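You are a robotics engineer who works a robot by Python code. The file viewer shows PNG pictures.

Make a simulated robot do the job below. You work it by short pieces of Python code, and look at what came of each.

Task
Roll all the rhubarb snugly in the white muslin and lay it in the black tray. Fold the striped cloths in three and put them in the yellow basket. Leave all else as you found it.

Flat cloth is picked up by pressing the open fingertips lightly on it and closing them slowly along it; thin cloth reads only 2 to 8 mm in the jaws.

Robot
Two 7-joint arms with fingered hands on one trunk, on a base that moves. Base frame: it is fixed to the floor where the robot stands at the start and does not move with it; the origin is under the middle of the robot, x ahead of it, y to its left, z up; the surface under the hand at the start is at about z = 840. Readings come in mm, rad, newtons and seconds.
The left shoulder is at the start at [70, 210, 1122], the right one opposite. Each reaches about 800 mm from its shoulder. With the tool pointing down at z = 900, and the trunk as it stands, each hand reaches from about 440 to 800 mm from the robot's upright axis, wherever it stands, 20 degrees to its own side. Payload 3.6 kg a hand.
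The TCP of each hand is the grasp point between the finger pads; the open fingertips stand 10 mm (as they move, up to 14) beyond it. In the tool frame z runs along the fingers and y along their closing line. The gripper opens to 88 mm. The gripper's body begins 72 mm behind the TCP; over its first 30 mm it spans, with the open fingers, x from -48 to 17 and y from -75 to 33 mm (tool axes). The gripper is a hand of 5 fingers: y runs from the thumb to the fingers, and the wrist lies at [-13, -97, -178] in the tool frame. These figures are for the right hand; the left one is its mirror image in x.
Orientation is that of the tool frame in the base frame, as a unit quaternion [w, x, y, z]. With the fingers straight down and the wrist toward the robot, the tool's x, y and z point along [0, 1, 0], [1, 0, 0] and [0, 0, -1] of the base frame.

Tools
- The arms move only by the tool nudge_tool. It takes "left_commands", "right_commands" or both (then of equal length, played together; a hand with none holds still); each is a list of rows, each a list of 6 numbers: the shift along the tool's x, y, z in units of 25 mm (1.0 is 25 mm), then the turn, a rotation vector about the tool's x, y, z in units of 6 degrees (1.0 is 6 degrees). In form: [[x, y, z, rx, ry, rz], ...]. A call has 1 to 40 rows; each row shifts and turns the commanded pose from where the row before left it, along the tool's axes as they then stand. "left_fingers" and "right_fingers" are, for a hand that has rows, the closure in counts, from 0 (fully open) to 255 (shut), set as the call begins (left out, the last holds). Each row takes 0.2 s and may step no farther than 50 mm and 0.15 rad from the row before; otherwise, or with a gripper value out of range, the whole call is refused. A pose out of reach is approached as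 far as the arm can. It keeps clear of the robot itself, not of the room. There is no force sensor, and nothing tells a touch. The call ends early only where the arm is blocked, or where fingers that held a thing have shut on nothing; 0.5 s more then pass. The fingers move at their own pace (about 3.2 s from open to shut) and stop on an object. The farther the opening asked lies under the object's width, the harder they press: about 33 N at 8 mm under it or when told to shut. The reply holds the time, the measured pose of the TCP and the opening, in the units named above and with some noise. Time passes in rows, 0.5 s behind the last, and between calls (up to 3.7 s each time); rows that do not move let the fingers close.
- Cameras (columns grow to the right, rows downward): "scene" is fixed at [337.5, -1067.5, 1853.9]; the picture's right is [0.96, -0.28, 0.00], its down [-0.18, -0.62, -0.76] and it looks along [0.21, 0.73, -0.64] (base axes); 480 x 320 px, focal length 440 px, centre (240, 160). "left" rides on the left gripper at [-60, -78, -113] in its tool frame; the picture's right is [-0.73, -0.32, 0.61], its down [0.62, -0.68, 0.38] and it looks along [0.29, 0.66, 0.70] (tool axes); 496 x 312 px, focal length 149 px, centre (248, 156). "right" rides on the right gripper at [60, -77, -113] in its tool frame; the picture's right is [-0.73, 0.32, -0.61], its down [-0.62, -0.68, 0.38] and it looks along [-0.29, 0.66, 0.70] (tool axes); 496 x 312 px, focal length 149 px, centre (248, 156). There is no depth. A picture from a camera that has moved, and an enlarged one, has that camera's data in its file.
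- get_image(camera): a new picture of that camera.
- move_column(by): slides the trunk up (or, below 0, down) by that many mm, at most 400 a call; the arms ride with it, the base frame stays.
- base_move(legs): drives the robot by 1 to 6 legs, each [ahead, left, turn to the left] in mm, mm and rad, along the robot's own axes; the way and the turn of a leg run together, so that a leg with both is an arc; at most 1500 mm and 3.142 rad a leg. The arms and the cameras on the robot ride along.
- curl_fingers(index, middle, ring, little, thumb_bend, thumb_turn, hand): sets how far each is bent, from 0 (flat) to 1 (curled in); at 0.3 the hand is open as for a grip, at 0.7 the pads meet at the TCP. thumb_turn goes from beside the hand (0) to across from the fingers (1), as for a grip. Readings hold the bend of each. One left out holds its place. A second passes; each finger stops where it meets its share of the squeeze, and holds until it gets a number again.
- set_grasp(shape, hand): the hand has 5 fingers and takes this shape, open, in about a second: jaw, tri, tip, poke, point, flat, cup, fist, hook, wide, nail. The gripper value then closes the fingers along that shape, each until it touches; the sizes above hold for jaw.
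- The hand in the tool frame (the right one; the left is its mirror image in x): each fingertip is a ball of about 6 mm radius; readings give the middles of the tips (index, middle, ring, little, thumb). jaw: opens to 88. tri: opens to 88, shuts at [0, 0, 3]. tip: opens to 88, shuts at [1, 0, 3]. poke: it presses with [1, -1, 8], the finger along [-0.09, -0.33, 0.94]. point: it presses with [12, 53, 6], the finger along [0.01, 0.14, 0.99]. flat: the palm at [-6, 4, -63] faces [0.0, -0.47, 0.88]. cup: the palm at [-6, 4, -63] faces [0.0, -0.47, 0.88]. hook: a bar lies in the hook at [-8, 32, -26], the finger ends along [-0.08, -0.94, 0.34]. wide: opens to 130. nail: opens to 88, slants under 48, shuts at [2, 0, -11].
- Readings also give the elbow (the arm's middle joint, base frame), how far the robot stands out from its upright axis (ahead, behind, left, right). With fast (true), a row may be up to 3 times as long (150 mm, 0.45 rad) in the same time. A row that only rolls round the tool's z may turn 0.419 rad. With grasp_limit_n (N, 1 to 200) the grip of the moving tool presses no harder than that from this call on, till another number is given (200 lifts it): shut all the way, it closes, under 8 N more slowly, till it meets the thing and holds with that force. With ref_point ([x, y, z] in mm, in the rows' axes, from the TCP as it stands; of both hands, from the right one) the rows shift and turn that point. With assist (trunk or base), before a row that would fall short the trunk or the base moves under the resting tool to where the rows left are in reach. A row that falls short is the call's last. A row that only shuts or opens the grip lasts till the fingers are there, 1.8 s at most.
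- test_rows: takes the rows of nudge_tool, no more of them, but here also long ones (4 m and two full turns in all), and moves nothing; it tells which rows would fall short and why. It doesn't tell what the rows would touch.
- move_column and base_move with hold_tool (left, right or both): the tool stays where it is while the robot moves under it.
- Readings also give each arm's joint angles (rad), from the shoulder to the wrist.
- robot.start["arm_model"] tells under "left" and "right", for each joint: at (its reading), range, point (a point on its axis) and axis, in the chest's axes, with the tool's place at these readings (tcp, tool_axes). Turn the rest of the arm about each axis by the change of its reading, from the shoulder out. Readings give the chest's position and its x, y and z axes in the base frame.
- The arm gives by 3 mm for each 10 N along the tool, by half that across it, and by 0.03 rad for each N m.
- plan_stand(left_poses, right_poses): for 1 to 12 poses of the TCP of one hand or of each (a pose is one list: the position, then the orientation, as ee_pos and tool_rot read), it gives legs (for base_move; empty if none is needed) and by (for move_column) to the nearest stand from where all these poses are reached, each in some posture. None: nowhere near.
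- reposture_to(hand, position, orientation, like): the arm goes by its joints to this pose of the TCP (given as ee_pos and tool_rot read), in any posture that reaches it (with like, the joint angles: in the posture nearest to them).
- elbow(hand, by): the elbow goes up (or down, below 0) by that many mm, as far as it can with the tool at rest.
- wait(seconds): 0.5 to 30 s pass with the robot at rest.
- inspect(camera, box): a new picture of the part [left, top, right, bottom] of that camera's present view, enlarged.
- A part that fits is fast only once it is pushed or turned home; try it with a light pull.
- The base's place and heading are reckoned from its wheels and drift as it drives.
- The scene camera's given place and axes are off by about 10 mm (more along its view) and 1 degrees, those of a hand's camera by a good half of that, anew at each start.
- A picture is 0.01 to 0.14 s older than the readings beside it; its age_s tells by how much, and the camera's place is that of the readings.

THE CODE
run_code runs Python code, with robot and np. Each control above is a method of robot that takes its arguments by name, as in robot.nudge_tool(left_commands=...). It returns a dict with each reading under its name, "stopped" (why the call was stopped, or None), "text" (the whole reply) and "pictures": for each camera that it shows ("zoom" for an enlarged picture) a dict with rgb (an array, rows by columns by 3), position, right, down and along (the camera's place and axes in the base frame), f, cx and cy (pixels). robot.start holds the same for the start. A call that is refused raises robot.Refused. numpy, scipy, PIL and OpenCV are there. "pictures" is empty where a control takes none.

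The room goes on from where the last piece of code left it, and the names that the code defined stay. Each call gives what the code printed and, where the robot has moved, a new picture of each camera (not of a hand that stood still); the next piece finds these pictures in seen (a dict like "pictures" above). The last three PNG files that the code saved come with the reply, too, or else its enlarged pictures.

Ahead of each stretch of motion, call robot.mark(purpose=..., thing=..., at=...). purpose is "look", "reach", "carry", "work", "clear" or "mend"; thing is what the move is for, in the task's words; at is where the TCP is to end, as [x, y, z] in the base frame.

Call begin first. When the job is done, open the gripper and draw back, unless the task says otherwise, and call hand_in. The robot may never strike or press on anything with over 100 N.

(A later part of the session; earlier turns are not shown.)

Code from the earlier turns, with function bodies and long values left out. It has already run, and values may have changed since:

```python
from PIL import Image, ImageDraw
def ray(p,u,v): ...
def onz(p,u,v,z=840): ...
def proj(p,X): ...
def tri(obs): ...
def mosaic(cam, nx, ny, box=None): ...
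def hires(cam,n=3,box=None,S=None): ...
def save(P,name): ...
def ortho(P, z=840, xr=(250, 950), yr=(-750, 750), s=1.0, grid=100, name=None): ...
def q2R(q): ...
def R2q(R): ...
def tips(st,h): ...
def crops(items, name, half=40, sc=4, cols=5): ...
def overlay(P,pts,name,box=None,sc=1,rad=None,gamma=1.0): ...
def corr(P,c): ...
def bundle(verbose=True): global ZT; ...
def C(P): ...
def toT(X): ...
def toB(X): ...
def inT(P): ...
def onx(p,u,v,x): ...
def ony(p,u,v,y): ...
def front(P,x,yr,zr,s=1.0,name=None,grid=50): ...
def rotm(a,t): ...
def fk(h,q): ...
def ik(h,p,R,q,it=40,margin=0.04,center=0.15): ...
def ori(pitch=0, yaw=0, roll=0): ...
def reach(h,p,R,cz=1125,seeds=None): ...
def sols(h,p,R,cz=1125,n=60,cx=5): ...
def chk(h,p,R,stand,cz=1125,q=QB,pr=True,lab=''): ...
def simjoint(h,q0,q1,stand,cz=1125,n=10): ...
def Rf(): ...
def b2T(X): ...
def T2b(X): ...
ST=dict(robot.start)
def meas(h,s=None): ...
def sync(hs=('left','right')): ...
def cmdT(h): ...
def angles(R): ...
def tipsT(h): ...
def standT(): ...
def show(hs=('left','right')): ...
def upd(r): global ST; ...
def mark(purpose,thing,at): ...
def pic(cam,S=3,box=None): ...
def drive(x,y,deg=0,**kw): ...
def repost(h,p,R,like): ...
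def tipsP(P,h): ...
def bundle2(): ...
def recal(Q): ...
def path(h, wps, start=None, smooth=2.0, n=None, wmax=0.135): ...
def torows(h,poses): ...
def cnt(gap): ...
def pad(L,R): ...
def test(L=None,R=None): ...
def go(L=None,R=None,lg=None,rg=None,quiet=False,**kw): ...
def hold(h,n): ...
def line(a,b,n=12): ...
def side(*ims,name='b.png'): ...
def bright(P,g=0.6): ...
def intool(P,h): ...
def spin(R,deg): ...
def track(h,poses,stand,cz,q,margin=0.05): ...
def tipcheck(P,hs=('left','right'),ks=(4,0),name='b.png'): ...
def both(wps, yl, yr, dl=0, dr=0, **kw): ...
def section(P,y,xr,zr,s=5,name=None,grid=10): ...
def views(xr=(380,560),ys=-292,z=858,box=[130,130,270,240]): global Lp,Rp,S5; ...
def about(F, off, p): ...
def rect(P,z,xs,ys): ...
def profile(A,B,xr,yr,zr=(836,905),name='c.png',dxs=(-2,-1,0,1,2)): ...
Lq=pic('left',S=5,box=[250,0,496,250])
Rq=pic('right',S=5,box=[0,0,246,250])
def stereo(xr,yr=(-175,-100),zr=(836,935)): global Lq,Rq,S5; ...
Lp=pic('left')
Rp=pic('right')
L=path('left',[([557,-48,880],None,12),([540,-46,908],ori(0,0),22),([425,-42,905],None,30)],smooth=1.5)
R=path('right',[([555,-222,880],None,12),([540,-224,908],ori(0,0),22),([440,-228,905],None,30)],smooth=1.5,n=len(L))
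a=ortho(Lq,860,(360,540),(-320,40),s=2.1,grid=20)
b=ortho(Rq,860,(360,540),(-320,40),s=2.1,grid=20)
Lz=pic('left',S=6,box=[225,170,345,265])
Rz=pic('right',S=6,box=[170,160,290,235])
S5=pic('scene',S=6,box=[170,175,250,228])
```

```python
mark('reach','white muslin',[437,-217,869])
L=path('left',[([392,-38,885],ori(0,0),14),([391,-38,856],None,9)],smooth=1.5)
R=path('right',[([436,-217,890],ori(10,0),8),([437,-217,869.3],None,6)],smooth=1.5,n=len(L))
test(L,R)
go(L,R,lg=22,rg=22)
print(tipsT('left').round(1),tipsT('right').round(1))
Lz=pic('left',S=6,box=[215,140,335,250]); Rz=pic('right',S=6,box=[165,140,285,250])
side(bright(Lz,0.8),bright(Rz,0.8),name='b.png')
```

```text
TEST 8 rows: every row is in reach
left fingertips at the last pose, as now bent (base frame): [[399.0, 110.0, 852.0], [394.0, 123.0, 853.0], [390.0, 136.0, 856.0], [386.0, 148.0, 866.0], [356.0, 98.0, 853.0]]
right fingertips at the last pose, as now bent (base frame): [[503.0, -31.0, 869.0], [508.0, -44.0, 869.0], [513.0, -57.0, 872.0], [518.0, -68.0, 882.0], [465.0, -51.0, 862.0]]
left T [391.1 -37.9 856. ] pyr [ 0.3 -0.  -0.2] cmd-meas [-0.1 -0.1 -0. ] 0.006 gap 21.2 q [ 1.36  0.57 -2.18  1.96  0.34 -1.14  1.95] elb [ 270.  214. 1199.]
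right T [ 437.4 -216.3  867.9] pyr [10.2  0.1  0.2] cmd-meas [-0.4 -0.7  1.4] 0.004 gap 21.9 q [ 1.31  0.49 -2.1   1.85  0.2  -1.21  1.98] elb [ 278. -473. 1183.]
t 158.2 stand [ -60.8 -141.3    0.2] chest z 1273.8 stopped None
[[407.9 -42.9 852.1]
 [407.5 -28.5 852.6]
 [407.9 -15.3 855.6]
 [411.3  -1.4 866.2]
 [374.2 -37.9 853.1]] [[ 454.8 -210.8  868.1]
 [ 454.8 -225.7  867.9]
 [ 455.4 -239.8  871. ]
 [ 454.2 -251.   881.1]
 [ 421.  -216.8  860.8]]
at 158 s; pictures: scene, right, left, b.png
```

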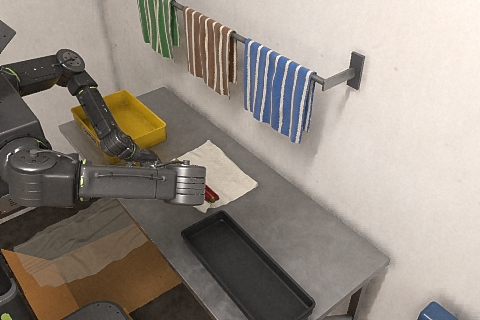

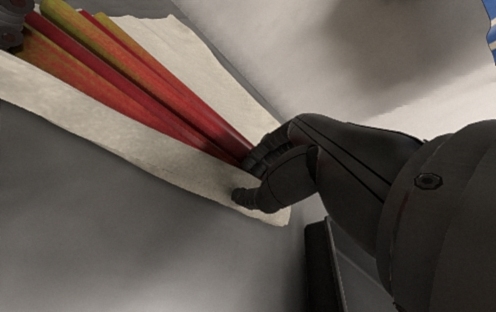

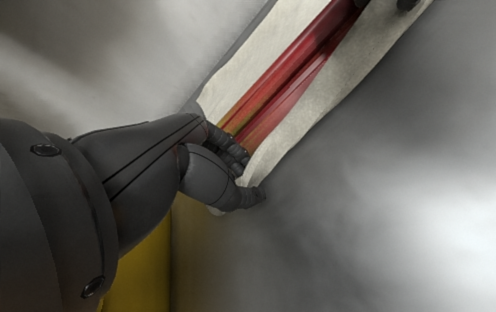

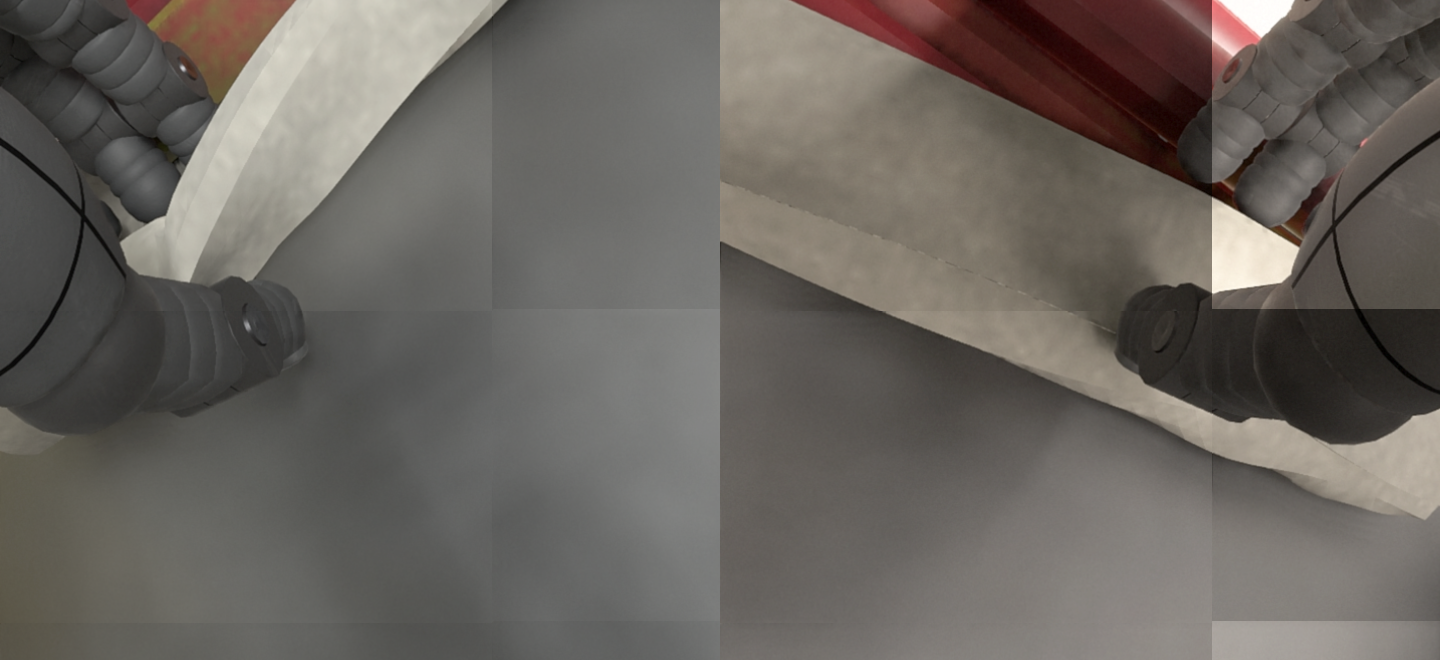

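```python
mark('work','white muslin',[425,-220,895])
L=path('left',[([392,-38,856],None,1),('hold',3)],smooth=0.3,n=6); R=path('right',[([432,-217,868],None,1.3),('hold',1)],smooth=0.3,n=6)
go(L,R,lg=0,rg=0,grasp_limit_n=14)
print(tipsT('left').round(1),tipsT('right').round(1))
L=path('left',[([396,-38,880],None,9),([408,-38,897],None,9)]); R=path('right',[([426,-219,885],ori(4,0),6),([422,-222,900],ori(0,0),6)],n=len(L))
go(L,R)
Lp=pic('left'); Rp=pic('right')
side(bright(Lp,0.8).resize((760,478)),bright(Rp,0.8).resize((760,478)),name='a.png')
S5=pic('scene',S=6,box=[150,165,250,232]); side(Image.fromarray(S5['rgb']),section(S5,-266,(370,530),(820,930),s=4),name='b.png')
```

```text
left T [391.4 -38.4 855.6] pyr [ 0.3 -0.  -0.2] cmd-meas [0.6 0.4 0.4] 0.006 gap 0.0 q [ 1.36  0.56 -2.17  1.96  0.34 -1.14  1.95] elb [ 270.  214. 1198.]
right T [ 433.4 -216.3  868.8] pyr [10.3  0.2  0.1] cmd-meas [-1.4 -0.7 -0.8] 0.007 gap 0.0 q [ 1.32  0.49 -2.12  1.87  0.2  -1.22  1.99] elb [ 279. -473. 1185.]
t 161.6 stand [ -60.8 -141.3    0.2] chest z 1274.1 stopped None
[[396.3 -42.  851.7]
 [395.6 -29.5 852.3]
 [389.8 -15.5 855.3]
 [391.   -3.6 866.7]
 [386.3 -39.1 850.6]] [[ 436.  -210.7  865.9]
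 [ 440.7 -226.6  866.3]
 [ 432.7 -239.1  868.2]
 [ 431.9 -251.3  879. ]
 [ 434.5 -218.7  866.9]]
left T [408. -38. 897.] pyr [ 0.1 -0.  -0.2] cmd-meas [ 0. -0. -0.] 0.004 gap 0.0 q [ 1.47  0.59 -2.15  2.01  0.45 -1.14  1.89] elb [ 273.  221. 1228.]
right T [ 422.9 -221.2  899.1] pyr [0.3 0.2 0.1] cmd-meas [-0.9 -0.8  0.9] 0.007 gap 0.0 q [ 1.44  0.54 -2.08  1.94  0.5  -1.16  1.84] elb [ 282. -486. 1220.]
t 164.0 stand [ -60.8 -141.3    0.2] chest z 1273.7 stopped None
at 164 s; pictures: scene, right, left, a.png, b.png
```

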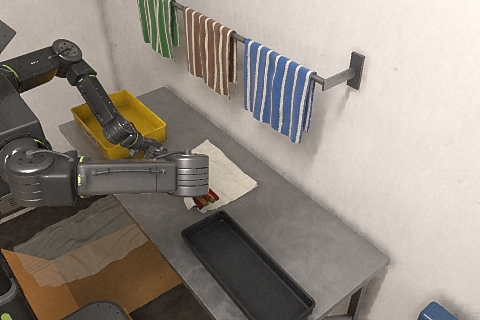

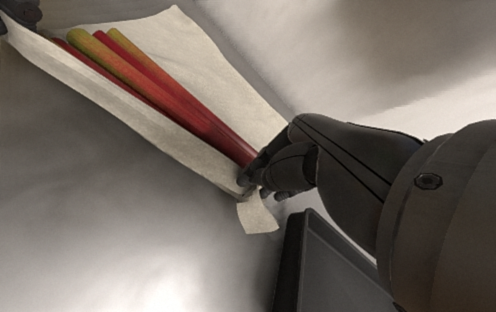

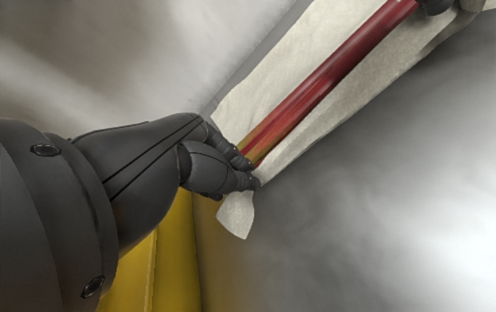

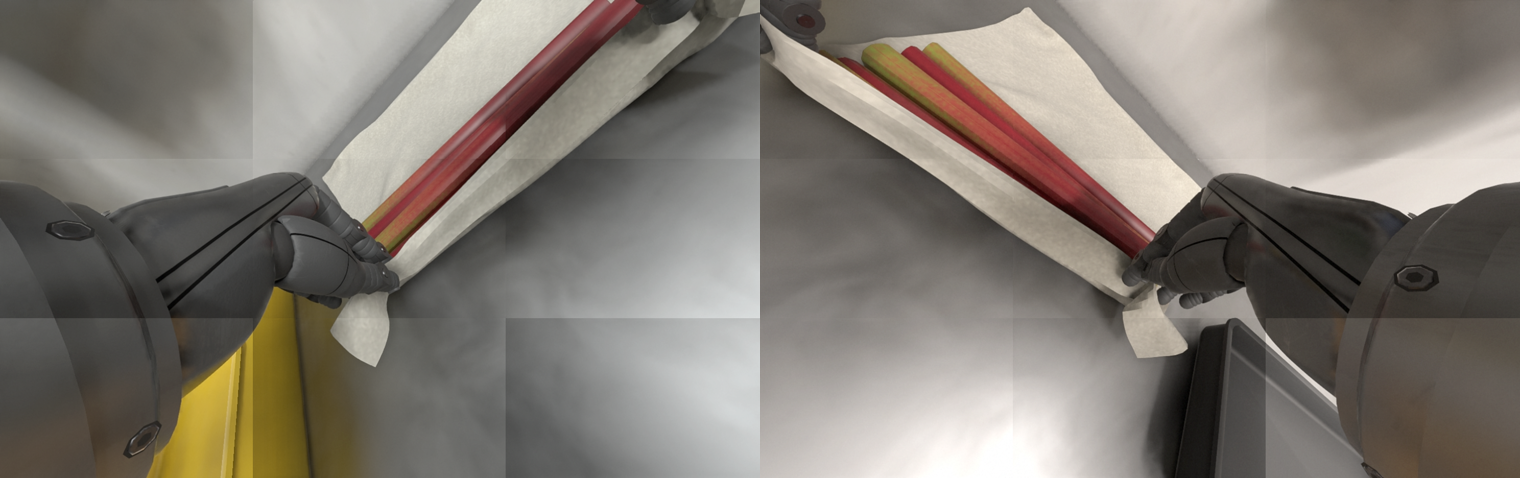

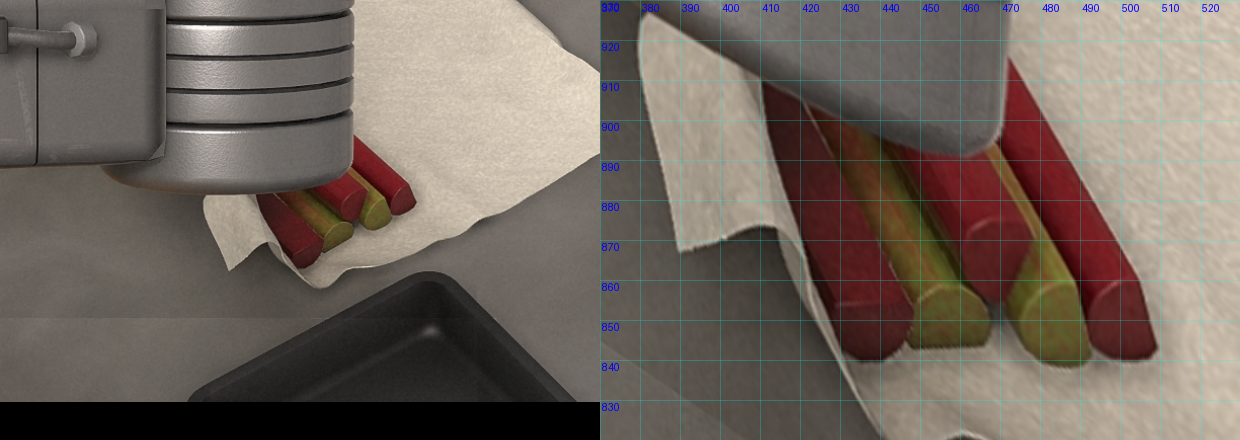

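```python
print(ST['left_fingertips'],ST['left_bend']); print(ST['right_fingertips'],ST['right_bend'])
Lz=pic('left',S=6,box=[200,140,290,245]); Rz=pic('right',S=6,box=[215,140,305,245]); Lo=pic('left',S=6,box=[400,0,496,60]); Ro=pic('right',S=6,box=[0,0,96,60])
side(bright(Lz,0.6),bright(Rz,0.6),name='a.png'); side(bright(Lo,0.6),bright(Ro,0.6),name='b.png')
```

```text
[[-3.6, 4.9, 3.9], [8.9, 4.2, 3.3], [22.9, -1.6, 0.2], [34.8, -0.4, -11.2], [-0.7, -5.1, 5.0]] [0.67, 0.7, 0.72, 0.72, 0.7, 1.0]
[[3.0, -3.3, 1.6], [-11.5, 10.3, 5.9], [-22.8, -0.9, 0.4], [-35.0, 0.3, -10.4], [-4.9, 6.0, -0.4]] [0.73, 0.63, 0.72, 0.72, 0.7, 1.0]
at 164 s; pictures: a.png, b.png
```

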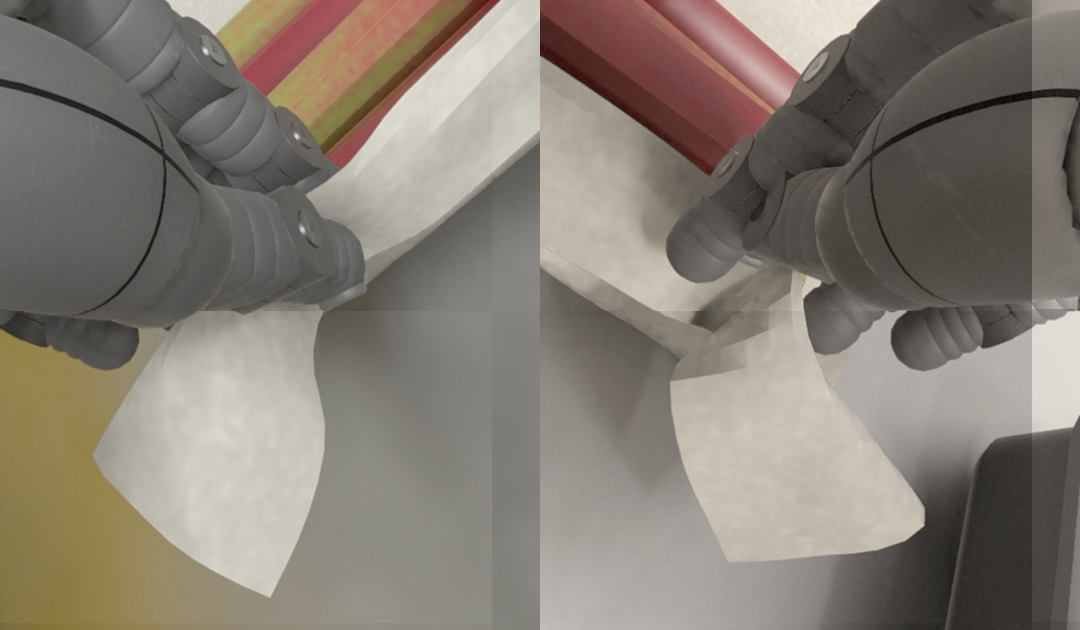

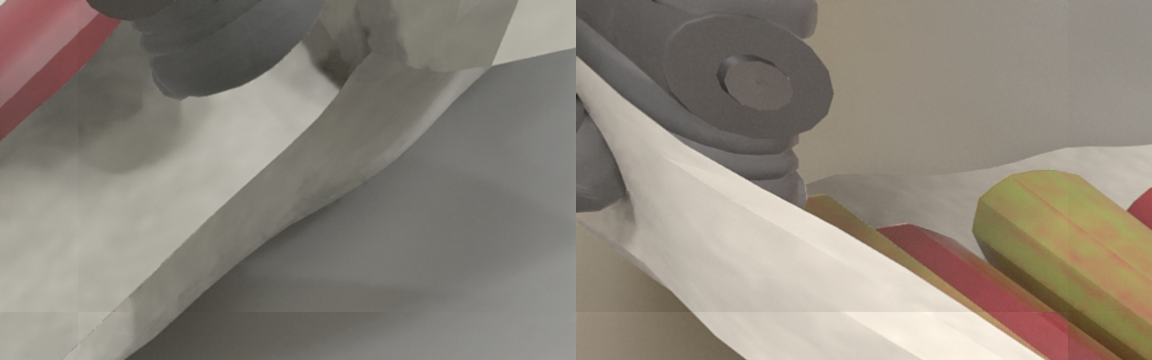

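```python
L=path('left',[([425,-38,918],ori(-6,0),8),([462,-38,931],ori(-12,0),9)])
R=path('right',[([434,-222,920],ori(-6,0),8),([462,-224,933],ori(-12,0),8)],n=len(L))
mark('work','white muslin',[462,-224,933])
go(L,R)
print(ST['left_fingertips'],ST['right_fingertips'])
Lp=pic('left'); Rp=pic('right')
a=ortho(Lp,856,(390,570),(-320,40),s=2.1,grid=20); b=ortho(Rp,856,(390,570),(-320,40),s=2.1,grid=20)
side(Image.fromarray(a),Image.fromarray(b),name='a.png')
S5=pic('scene',S=6,box=[150,165,250,232]); side(Image.fromarray(S5['rgb']),section(S5,-266,(390,550),(820,930),s=4),name='b.png')
```

```text
left T [462.  -38.3 931. ] pyr [-11.7  -0.1  -0.1] cmd-meas [-0.   0.3 -0. ] 0.005 gap 0.0 q [ 1.61  0.53 -2.1   1.75  1.   -0.97  1.49] elb [ 285.  203. 1266.]
right T [ 462.7 -223.4  931.6] pyr [-11.8   0.2   0.2] cmd-meas [-0.7 -0.6  1.4] 0.006 gap 0.0 q [ 1.56  0.5  -2.03  1.73  0.99 -1.02  1.49] elb [ 291. -475. 1254.]
t 166.4 stand [ -60.8 -141.3    0.2] chest z 1273.8 stopped None
[[-3.6, 4.9, 3.9], [8.9, 4.2, 3.3], [22.9, -1.6, 0.2], [34.8, -0.4, -11.2], [-0.7, -5.1, 5.0]] [[3.7, -3.9, 1.0], [-9.5, 11.5, 5.6], [-22.8, -0.9, 0.4], [-35.0, 0.3, -10.4], [-4.0, 6.4, -0.1]]
at 166 s; pictures: scene, right, left, a.png, b.png
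```

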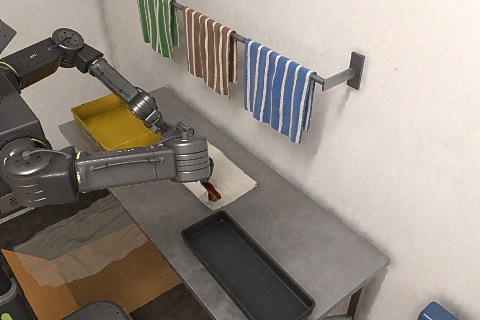

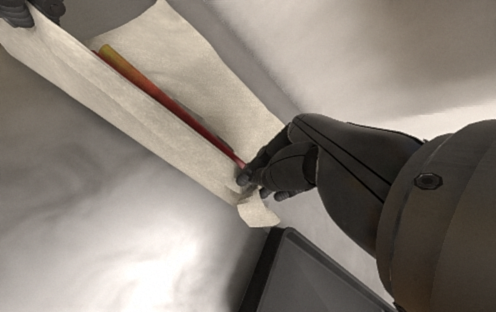

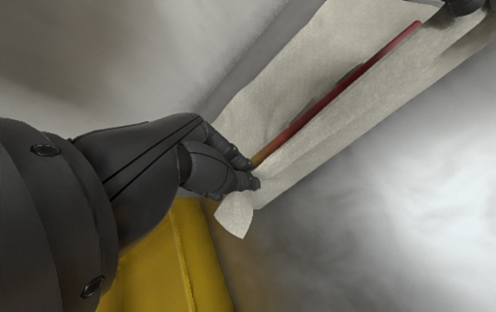

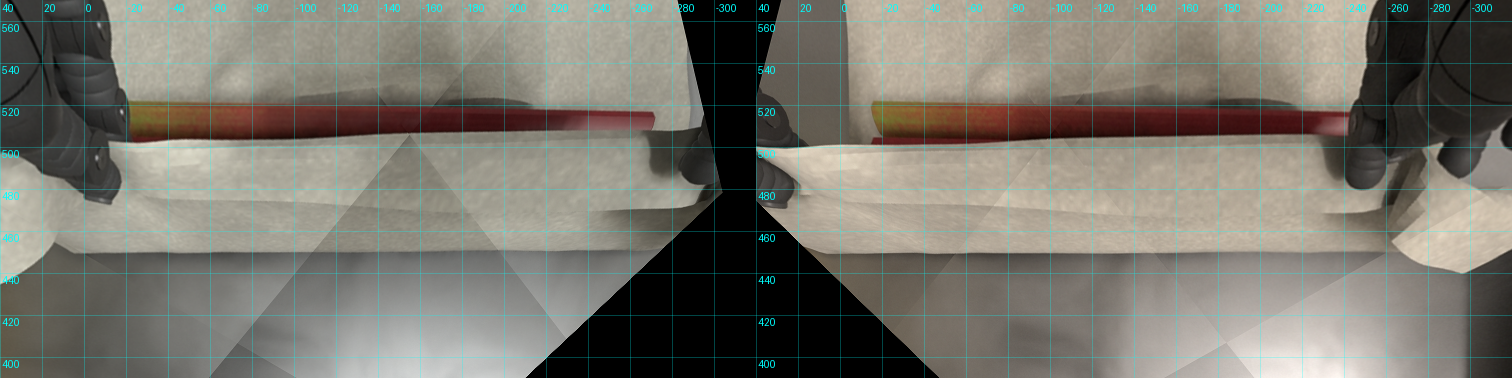

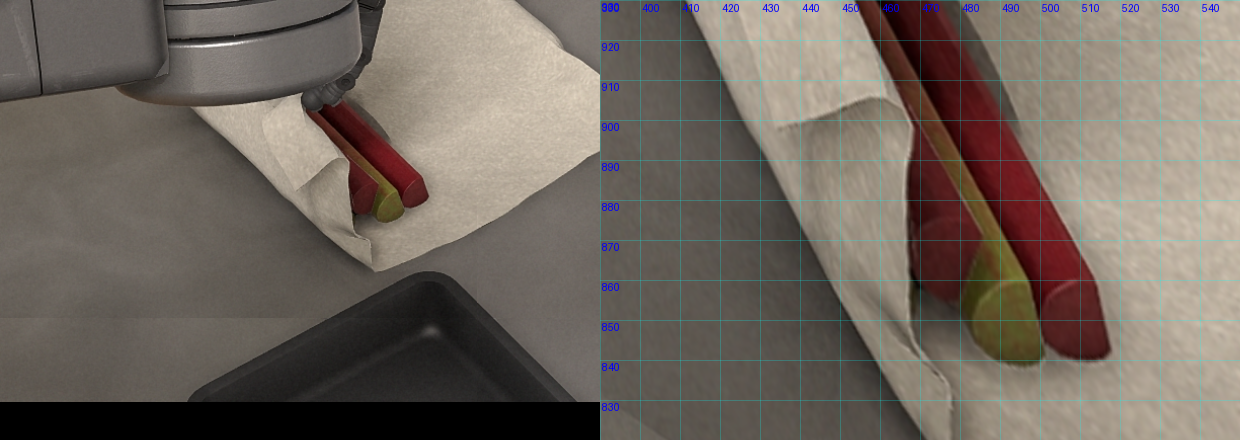

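```python
L=path('left',[([497,-38,932],ori(-16,0),9),([526,-38,916],ori(-20,0),9),([536,-38,892],None,9)])
R=path('right',[([497,-224,933],ori(-16,0),9),([523,-224,917],ori(-20,0),9),([532,-224,893],None,9)],n=len(L))
mark('work','white muslin',[532,-224,893])
go(L,R)
print(ST['left_fingertips'],ST['right_fingertips'])
stereo((420,600),zr=(836,910))
a=ortho(Lq,856,(420,600),(-320,40),s=2.1,grid=20); b=ortho(Rq,856,(420,600),(-320,40),s=2.1,grid=20)
side(Image.fromarray(a),Image.fromarray(b),name='a.png')
S5=pic('scene',S=6,box=[160,160,260,227]); side(Image.fromarray(S5['rgb']),section(S5,-266,(420,580),(820,930),s=4),name='b.png')
```

```text
left T [536.6 -38.4 892.1] pyr [-19.8  -0.1  -0.1] cmd-meas [-0.6  0.4 -0.1] 0.004 gap 0.0 q [ 1.46  0.32 -2.03  1.14  1.4  -0.89  0.97] elb [ 304.  142. 1226.]
right T [ 533.3 -223.2  891.7] pyr [-19.7   0.2  -0.1] cmd-meas [-1.3 -0.8  1.3] 0.006 gap 0.0 q [ 1.43  0.3  -1.97  1.14  1.34 -0.93  1.01] elb [ 306. -415. 1218.]
t 169.6 stand [ -60.8 -141.3    0.2] chest z 1275.5 stopped None
[[-3.6, 4.9, 3.9], [8.9, 4.2, 3.3], [22.9, -1.6, 0.2], [34.8, -0.4, -11.2], [0.7, -4.7, 2.6]] [[3.7, -3.9, 1.0], [-9.5, 11.5, 5.6], [-22.8, -0.9, 0.4], [-35.0, 0.3, -10.4], [-4.0, 6.4, -0.1]]
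max corr 0.9284462
at 170 s; pictures: scene, right, left, c.png, a.png, b.png
```

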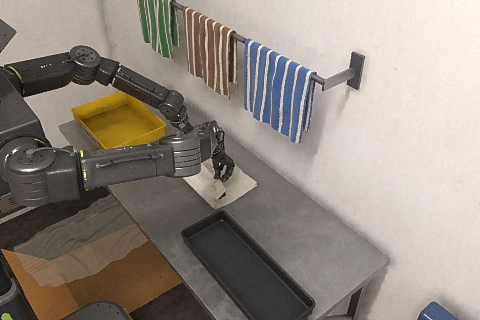

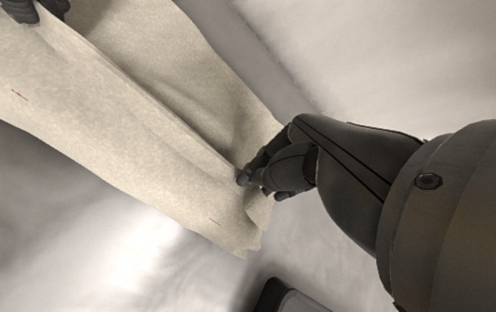

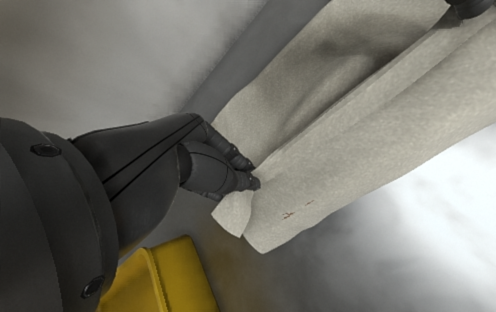

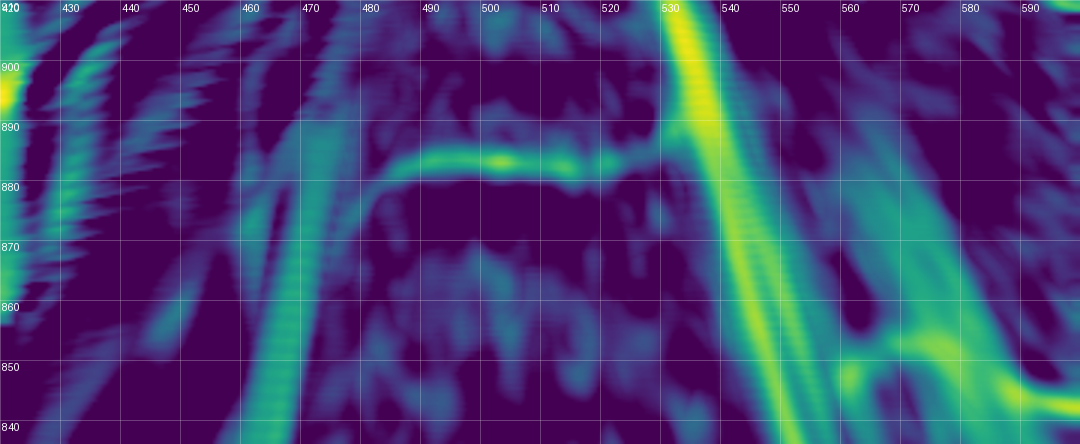

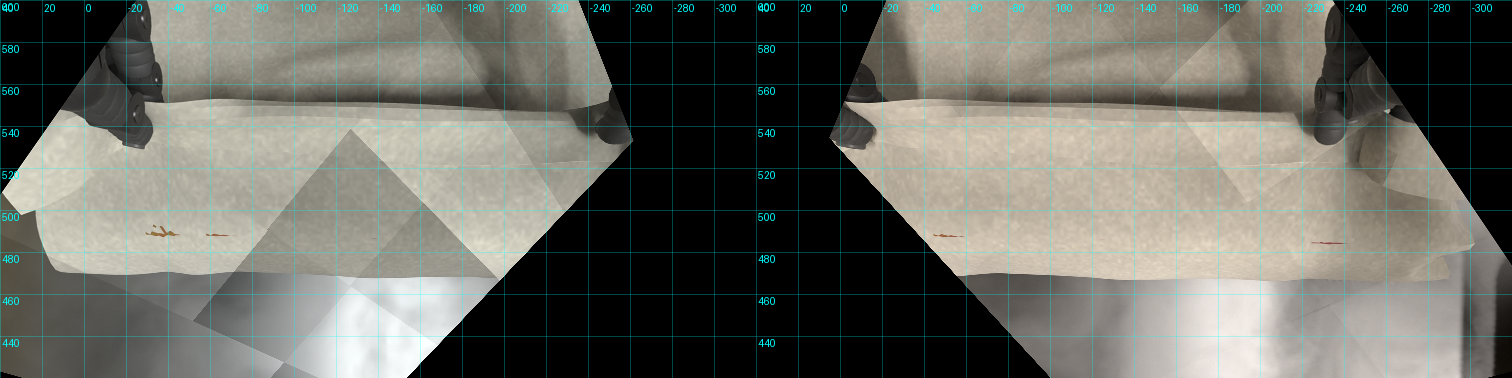

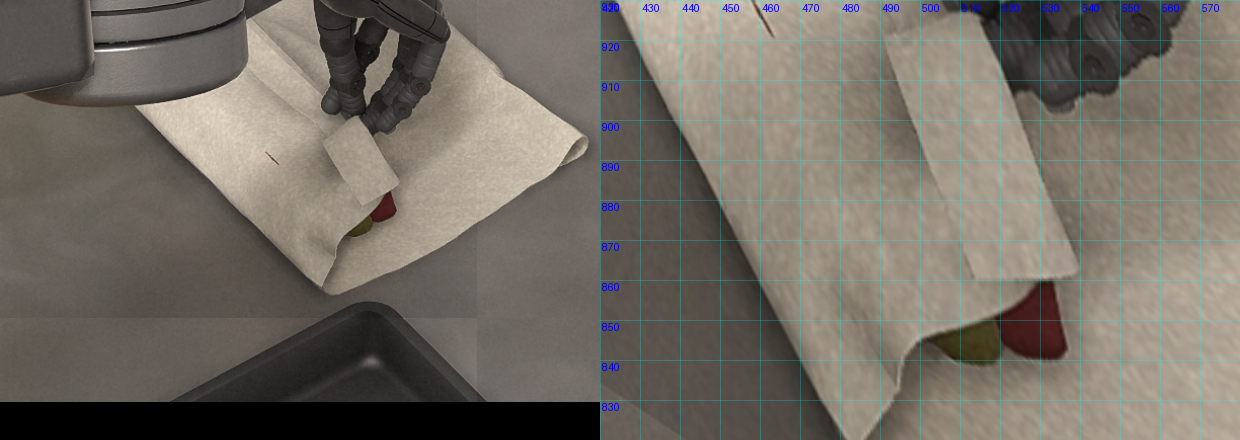

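```python
L=path('left',[([549,-38,876],None,7),([555,-38,858],None,6)],smooth=1.5)
R=path('right',[([544,-224,877],None,7),([549,-224,859],None,6)],smooth=1.5,n=len(L))
mark('work','white muslin',[549,-224,859])
go(L,R)
print(tipsT('left').round(1),tipsT('right').round(1))
stereo((440,620),zr=(836,910))
a=ortho(Lq,856,(440,620),(-320,40),s=2.1,grid=20); b=ortho(Rq,856,(440,620),(-320,40),s=2.1,grid=20)
side(Image.fromarray(a),Image.fromarray(b),name='a.png')
S5=pic('scene',S=6,box=[160,160,270,227]); side(Image.fromarray(S5['rgb']),section(S5,-266,(440,600),(820,930),s=4),name='b.png')
```

```text
left T [555.3 -39.3 867.7] pyr [-19.8  -0.3  -0.1] cmd-meas [-0.3  1.3 -9.7] 0.006 gap 0.0 q [ 1.36  0.23 -1.98  0.89  1.45 -0.86  0.81] elb [ 303.  113. 1197.]
right T [ 549.5 -223.6  860.4] pyr [-19.7   0.1   0.1] cmd-meas [-0.5 -0.4 -1.4] 0.006 gap 0.0 q [ 1.32  0.2  -1.94  0.89  1.38 -0.88  0.86] elb [ 304. -385. 1188.]
t 171.7 stand [ -60.8 -141.3    0.2] chest z 1275.7 stopped None
[[558.6 -42.9 862.4]
 [558.2 -30.4 863.2]
 [553.9 -16.4 868. ]
 [558.9  -4.5 878.3]
 [549.5 -39.3 865.5]] [[ 544.9 -219.6  861. ]
 [ 558.4 -233.1  851.2]
 [ 548.5 -246.5  860.3]
 [ 553.3 -258.6  870.1]
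 [ 555.5 -227.6  858.3]]
max corr 0.97429216
at 172 s; pictures: scene, right, left, c.png, a.png, b.png
```

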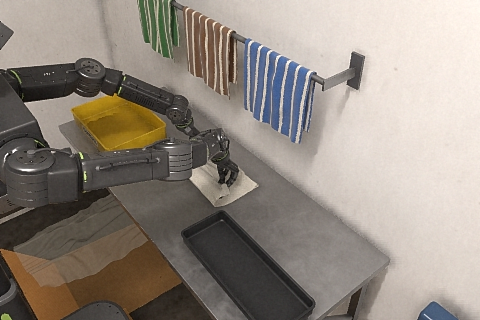

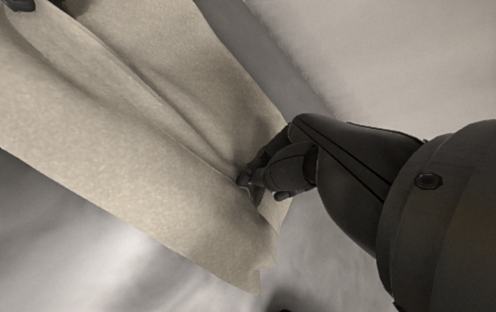

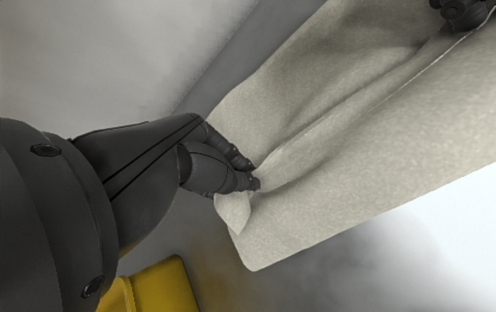

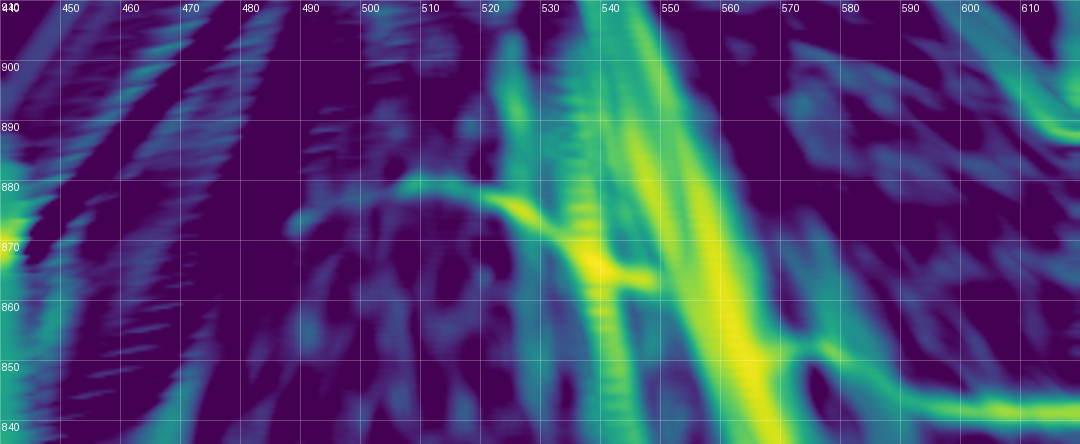

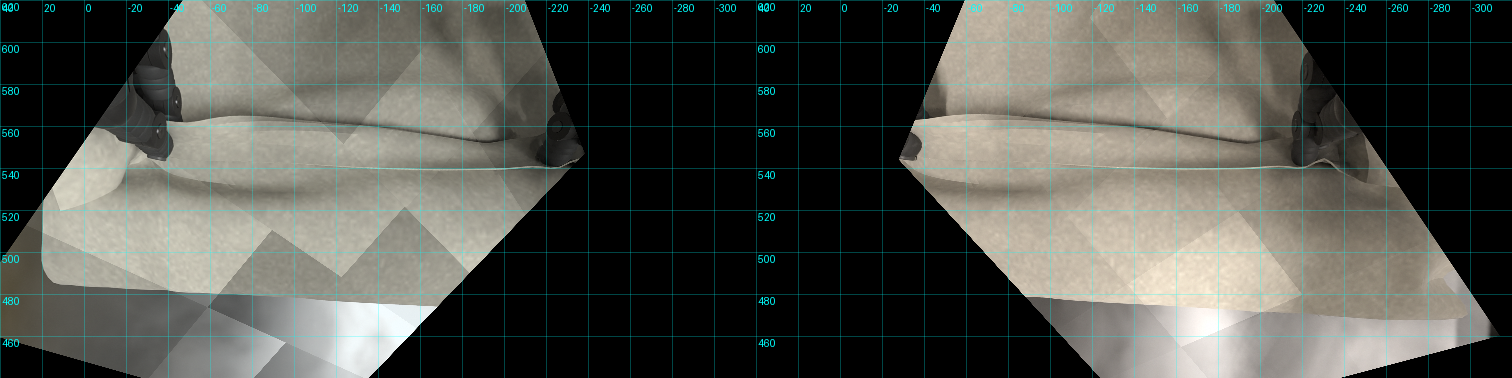

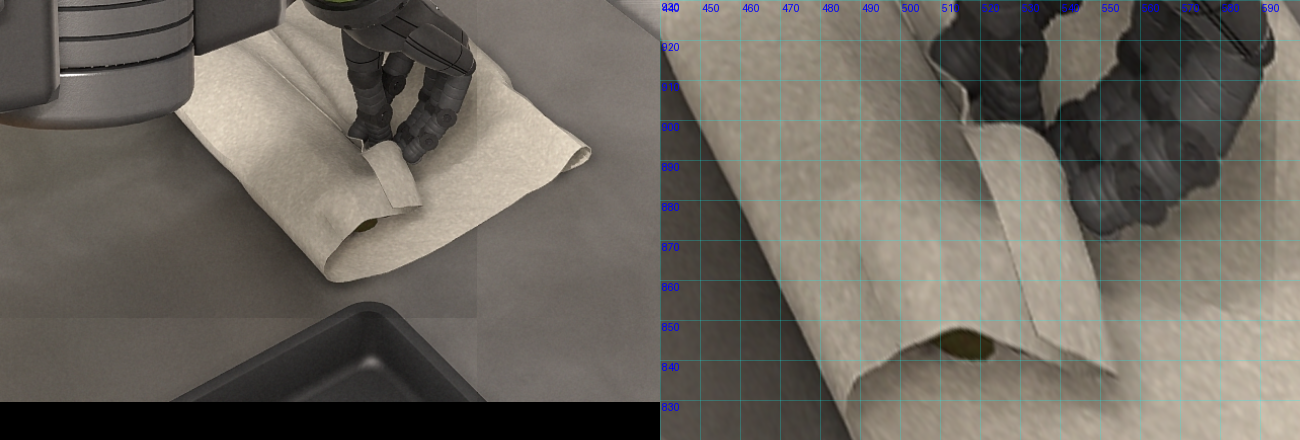

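```python
mark('mend','white muslin',[556,-38,870])
go(L=path('left',[([556,-38,870],None,8)],smooth=0.8))
print(tipsT('left').round(1),tipsT('right').round(1))
Lq=pic('left',S=5,box=[170,0,496,312]); Rq=pic('right',S=5,box=[0,0,326,312])
profile(Lq,Rq,(460,620),(-110,-75),(836,895),name='t1.png',dxs=(-1,0,1)); profile(Lq,Rq,(460,620),(-190,-155),(836,895),name='t2.png',dxs=(-1,0,1))
a,b=Image.open('t1.png'),Image.open('t2.png'); o=Image.new('RGB',(a.width,a.height*2)); o.paste(a,(0,0)); o.paste(b,(0,a.height)); o.save('a.png')
side(bright(Lq,0.9).resize((782,749)),bright(Rq,0.9).resize((782,749)),name='b.png')
S5=pic('scene',S=6,box=[150,130,280,227]); save(S5,'c.png')
```

```text
left T [555.9 -38.3 870.2] pyr [-19.8  -0.1  -0.1] cmd-meas [ 0.1  0.3 -0.2] 0.004 gap 0.0 q [ 1.37  0.25 -1.98  0.94  1.44 -0.87  0.84] elb [ 304.  118. 1201.]
t 173.2 stand [ -60.8 -141.3    0.2] chest z 1275.4 stopped None
[[558.3 -44.5 865.4]
 [557.3 -28.6 865.4]
 [554.4 -15.4 870.5]
 [559.4  -3.5 880.8]
 [549.3 -37.9 868.3]] [[ 546.6 -218.5  858.1]
 [ 559.7 -232.5  849. ]
 [ 549.9 -245.8  858.1]
 [ 554.7 -258.   867.9]
 [ 556.9 -227.   856. ]]
max corr 0.90231884
max corr 0.9824213
at 173 s; pictures: scene, a.png, b.png, c.png
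```

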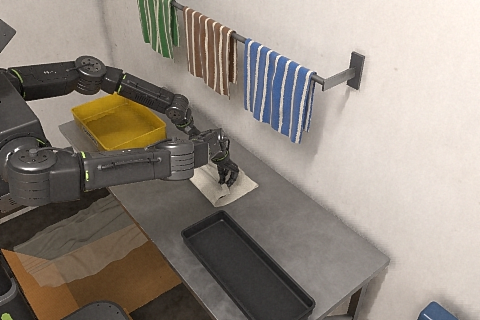

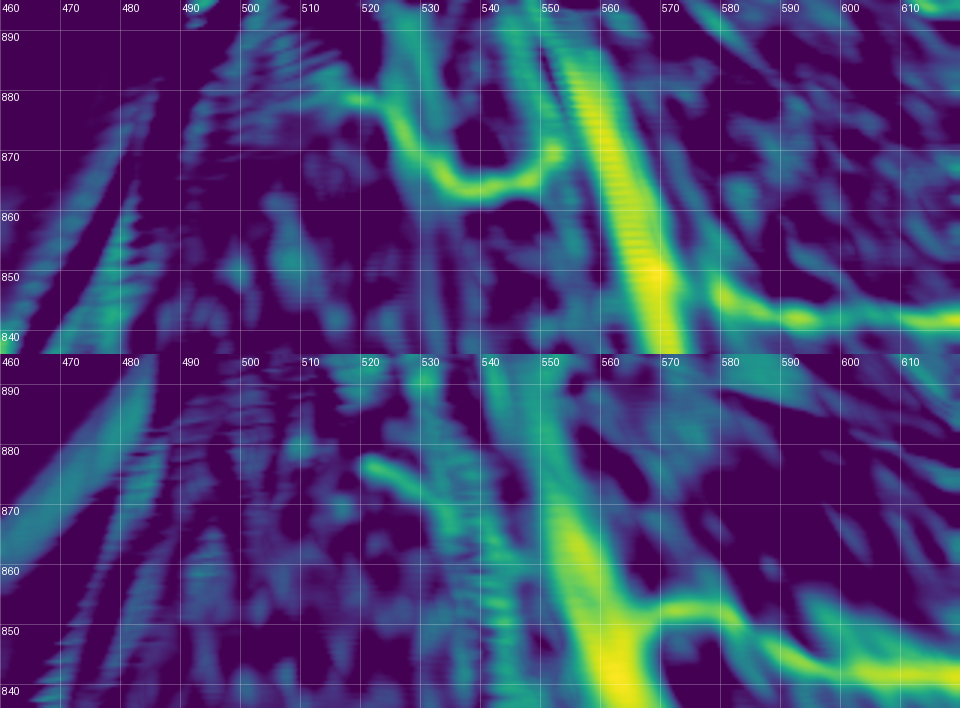

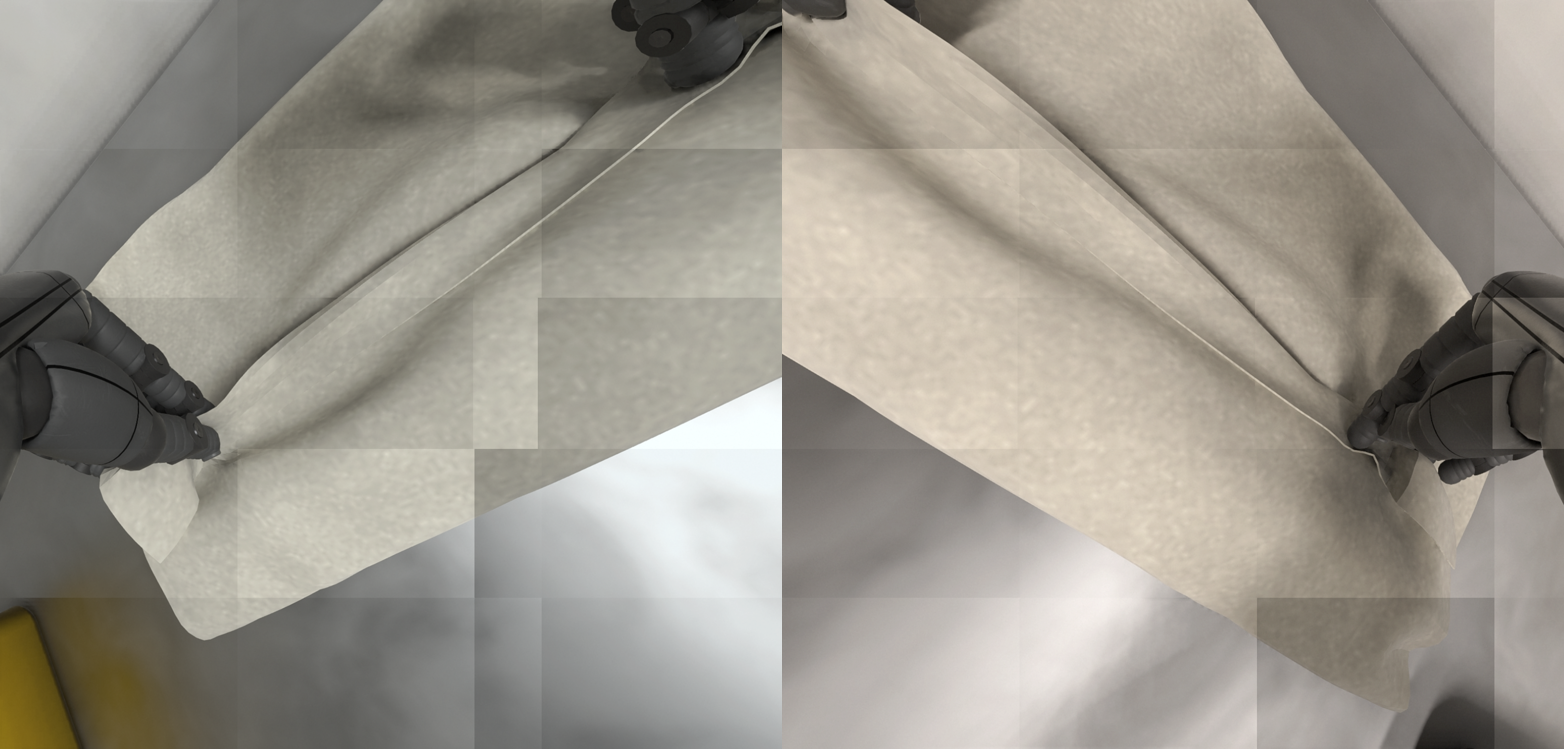

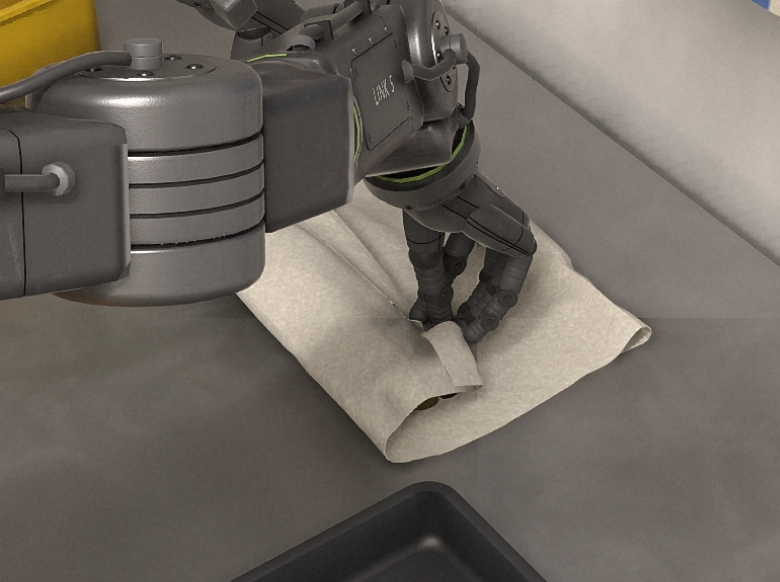

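```python
mark('work','white muslin',[558,-38,856])
go(L=path('left',[([572,-38,871],None,7),([576,-38,857],None,6),([566,-38,855.5],None,4)],smooth=1))
print(tipsT('left').round(1),tipsT('right').round(1))
def two_profiles(xr,zr=(836,895),y1=(-110,-75),y2=(-190,-155)):
    global Lq,Rq,S5
    Lq=pic('left',S=5,box=[170,0,496,312]); Rq=pic('right',S=5,box=[0,0,326,312])
    profile(Lq,Rq,xr,y1,zr,name='t1.png',dxs=(-1,0,1)); profile(Lq,Rq,xr,y2,zr,name='t2.png',dxs=(-1,0,1))
    a,b=Image.open('t1.png'),Image.open('t2.png'); o=Image.new('RGB',(a.width,a.height*2)); o.paste(a,(0,0)); o.paste(b,(0,a.height)); o.save('a.png')
    a=ortho(Lq,856,xr,(-320,40),s=2.1,grid=20); b=ortho(Rq,856,xr,(-320,40),s=2.1,grid=20)
    side(Image.fromarray(a),Image.fromarray(b),name='b.png')
    S5=pic('scene',S=6,box=[150,130,280,240]); side(Image.fromarray(S5['rgb']),section(S5,-268,xr,(820,930),s=4),name='c.png')
two_profiles((460,620))
```

```text
left T [568.7 -39.1 860. ] pyr [-19.6  -0.1  -0.1] cmd-meas [-2.7  1.1 -4.5] 0.007 gap 0.0 q [ 1.32  0.18 -1.94  0.77  1.47 -0.86  0.73] elb [ 302.   99. 1186.]
t 175.5 stand [ -60.7 -141.4    0.2] chest z 1275.6 stopped None
[[572.4 -43.8 853.1]
 [569.9 -28.  856.1]
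 [567.2 -16.2 860.3]
 [572.1  -4.3 870.6]
 [566.4 -39.1 857.7]] [[ 545.7 -218.9  857.9]
 [ 558.8 -232.9  848.8]
 [ 549.  -246.2  857.9]
 [ 553.8 -258.4  867.7]
 [ 556.  -227.4  855.8]]
max corr 0.94123495
max corr 0.94061965
at 175 s; pictures: scene, left, a.png, b.png, c.png
```

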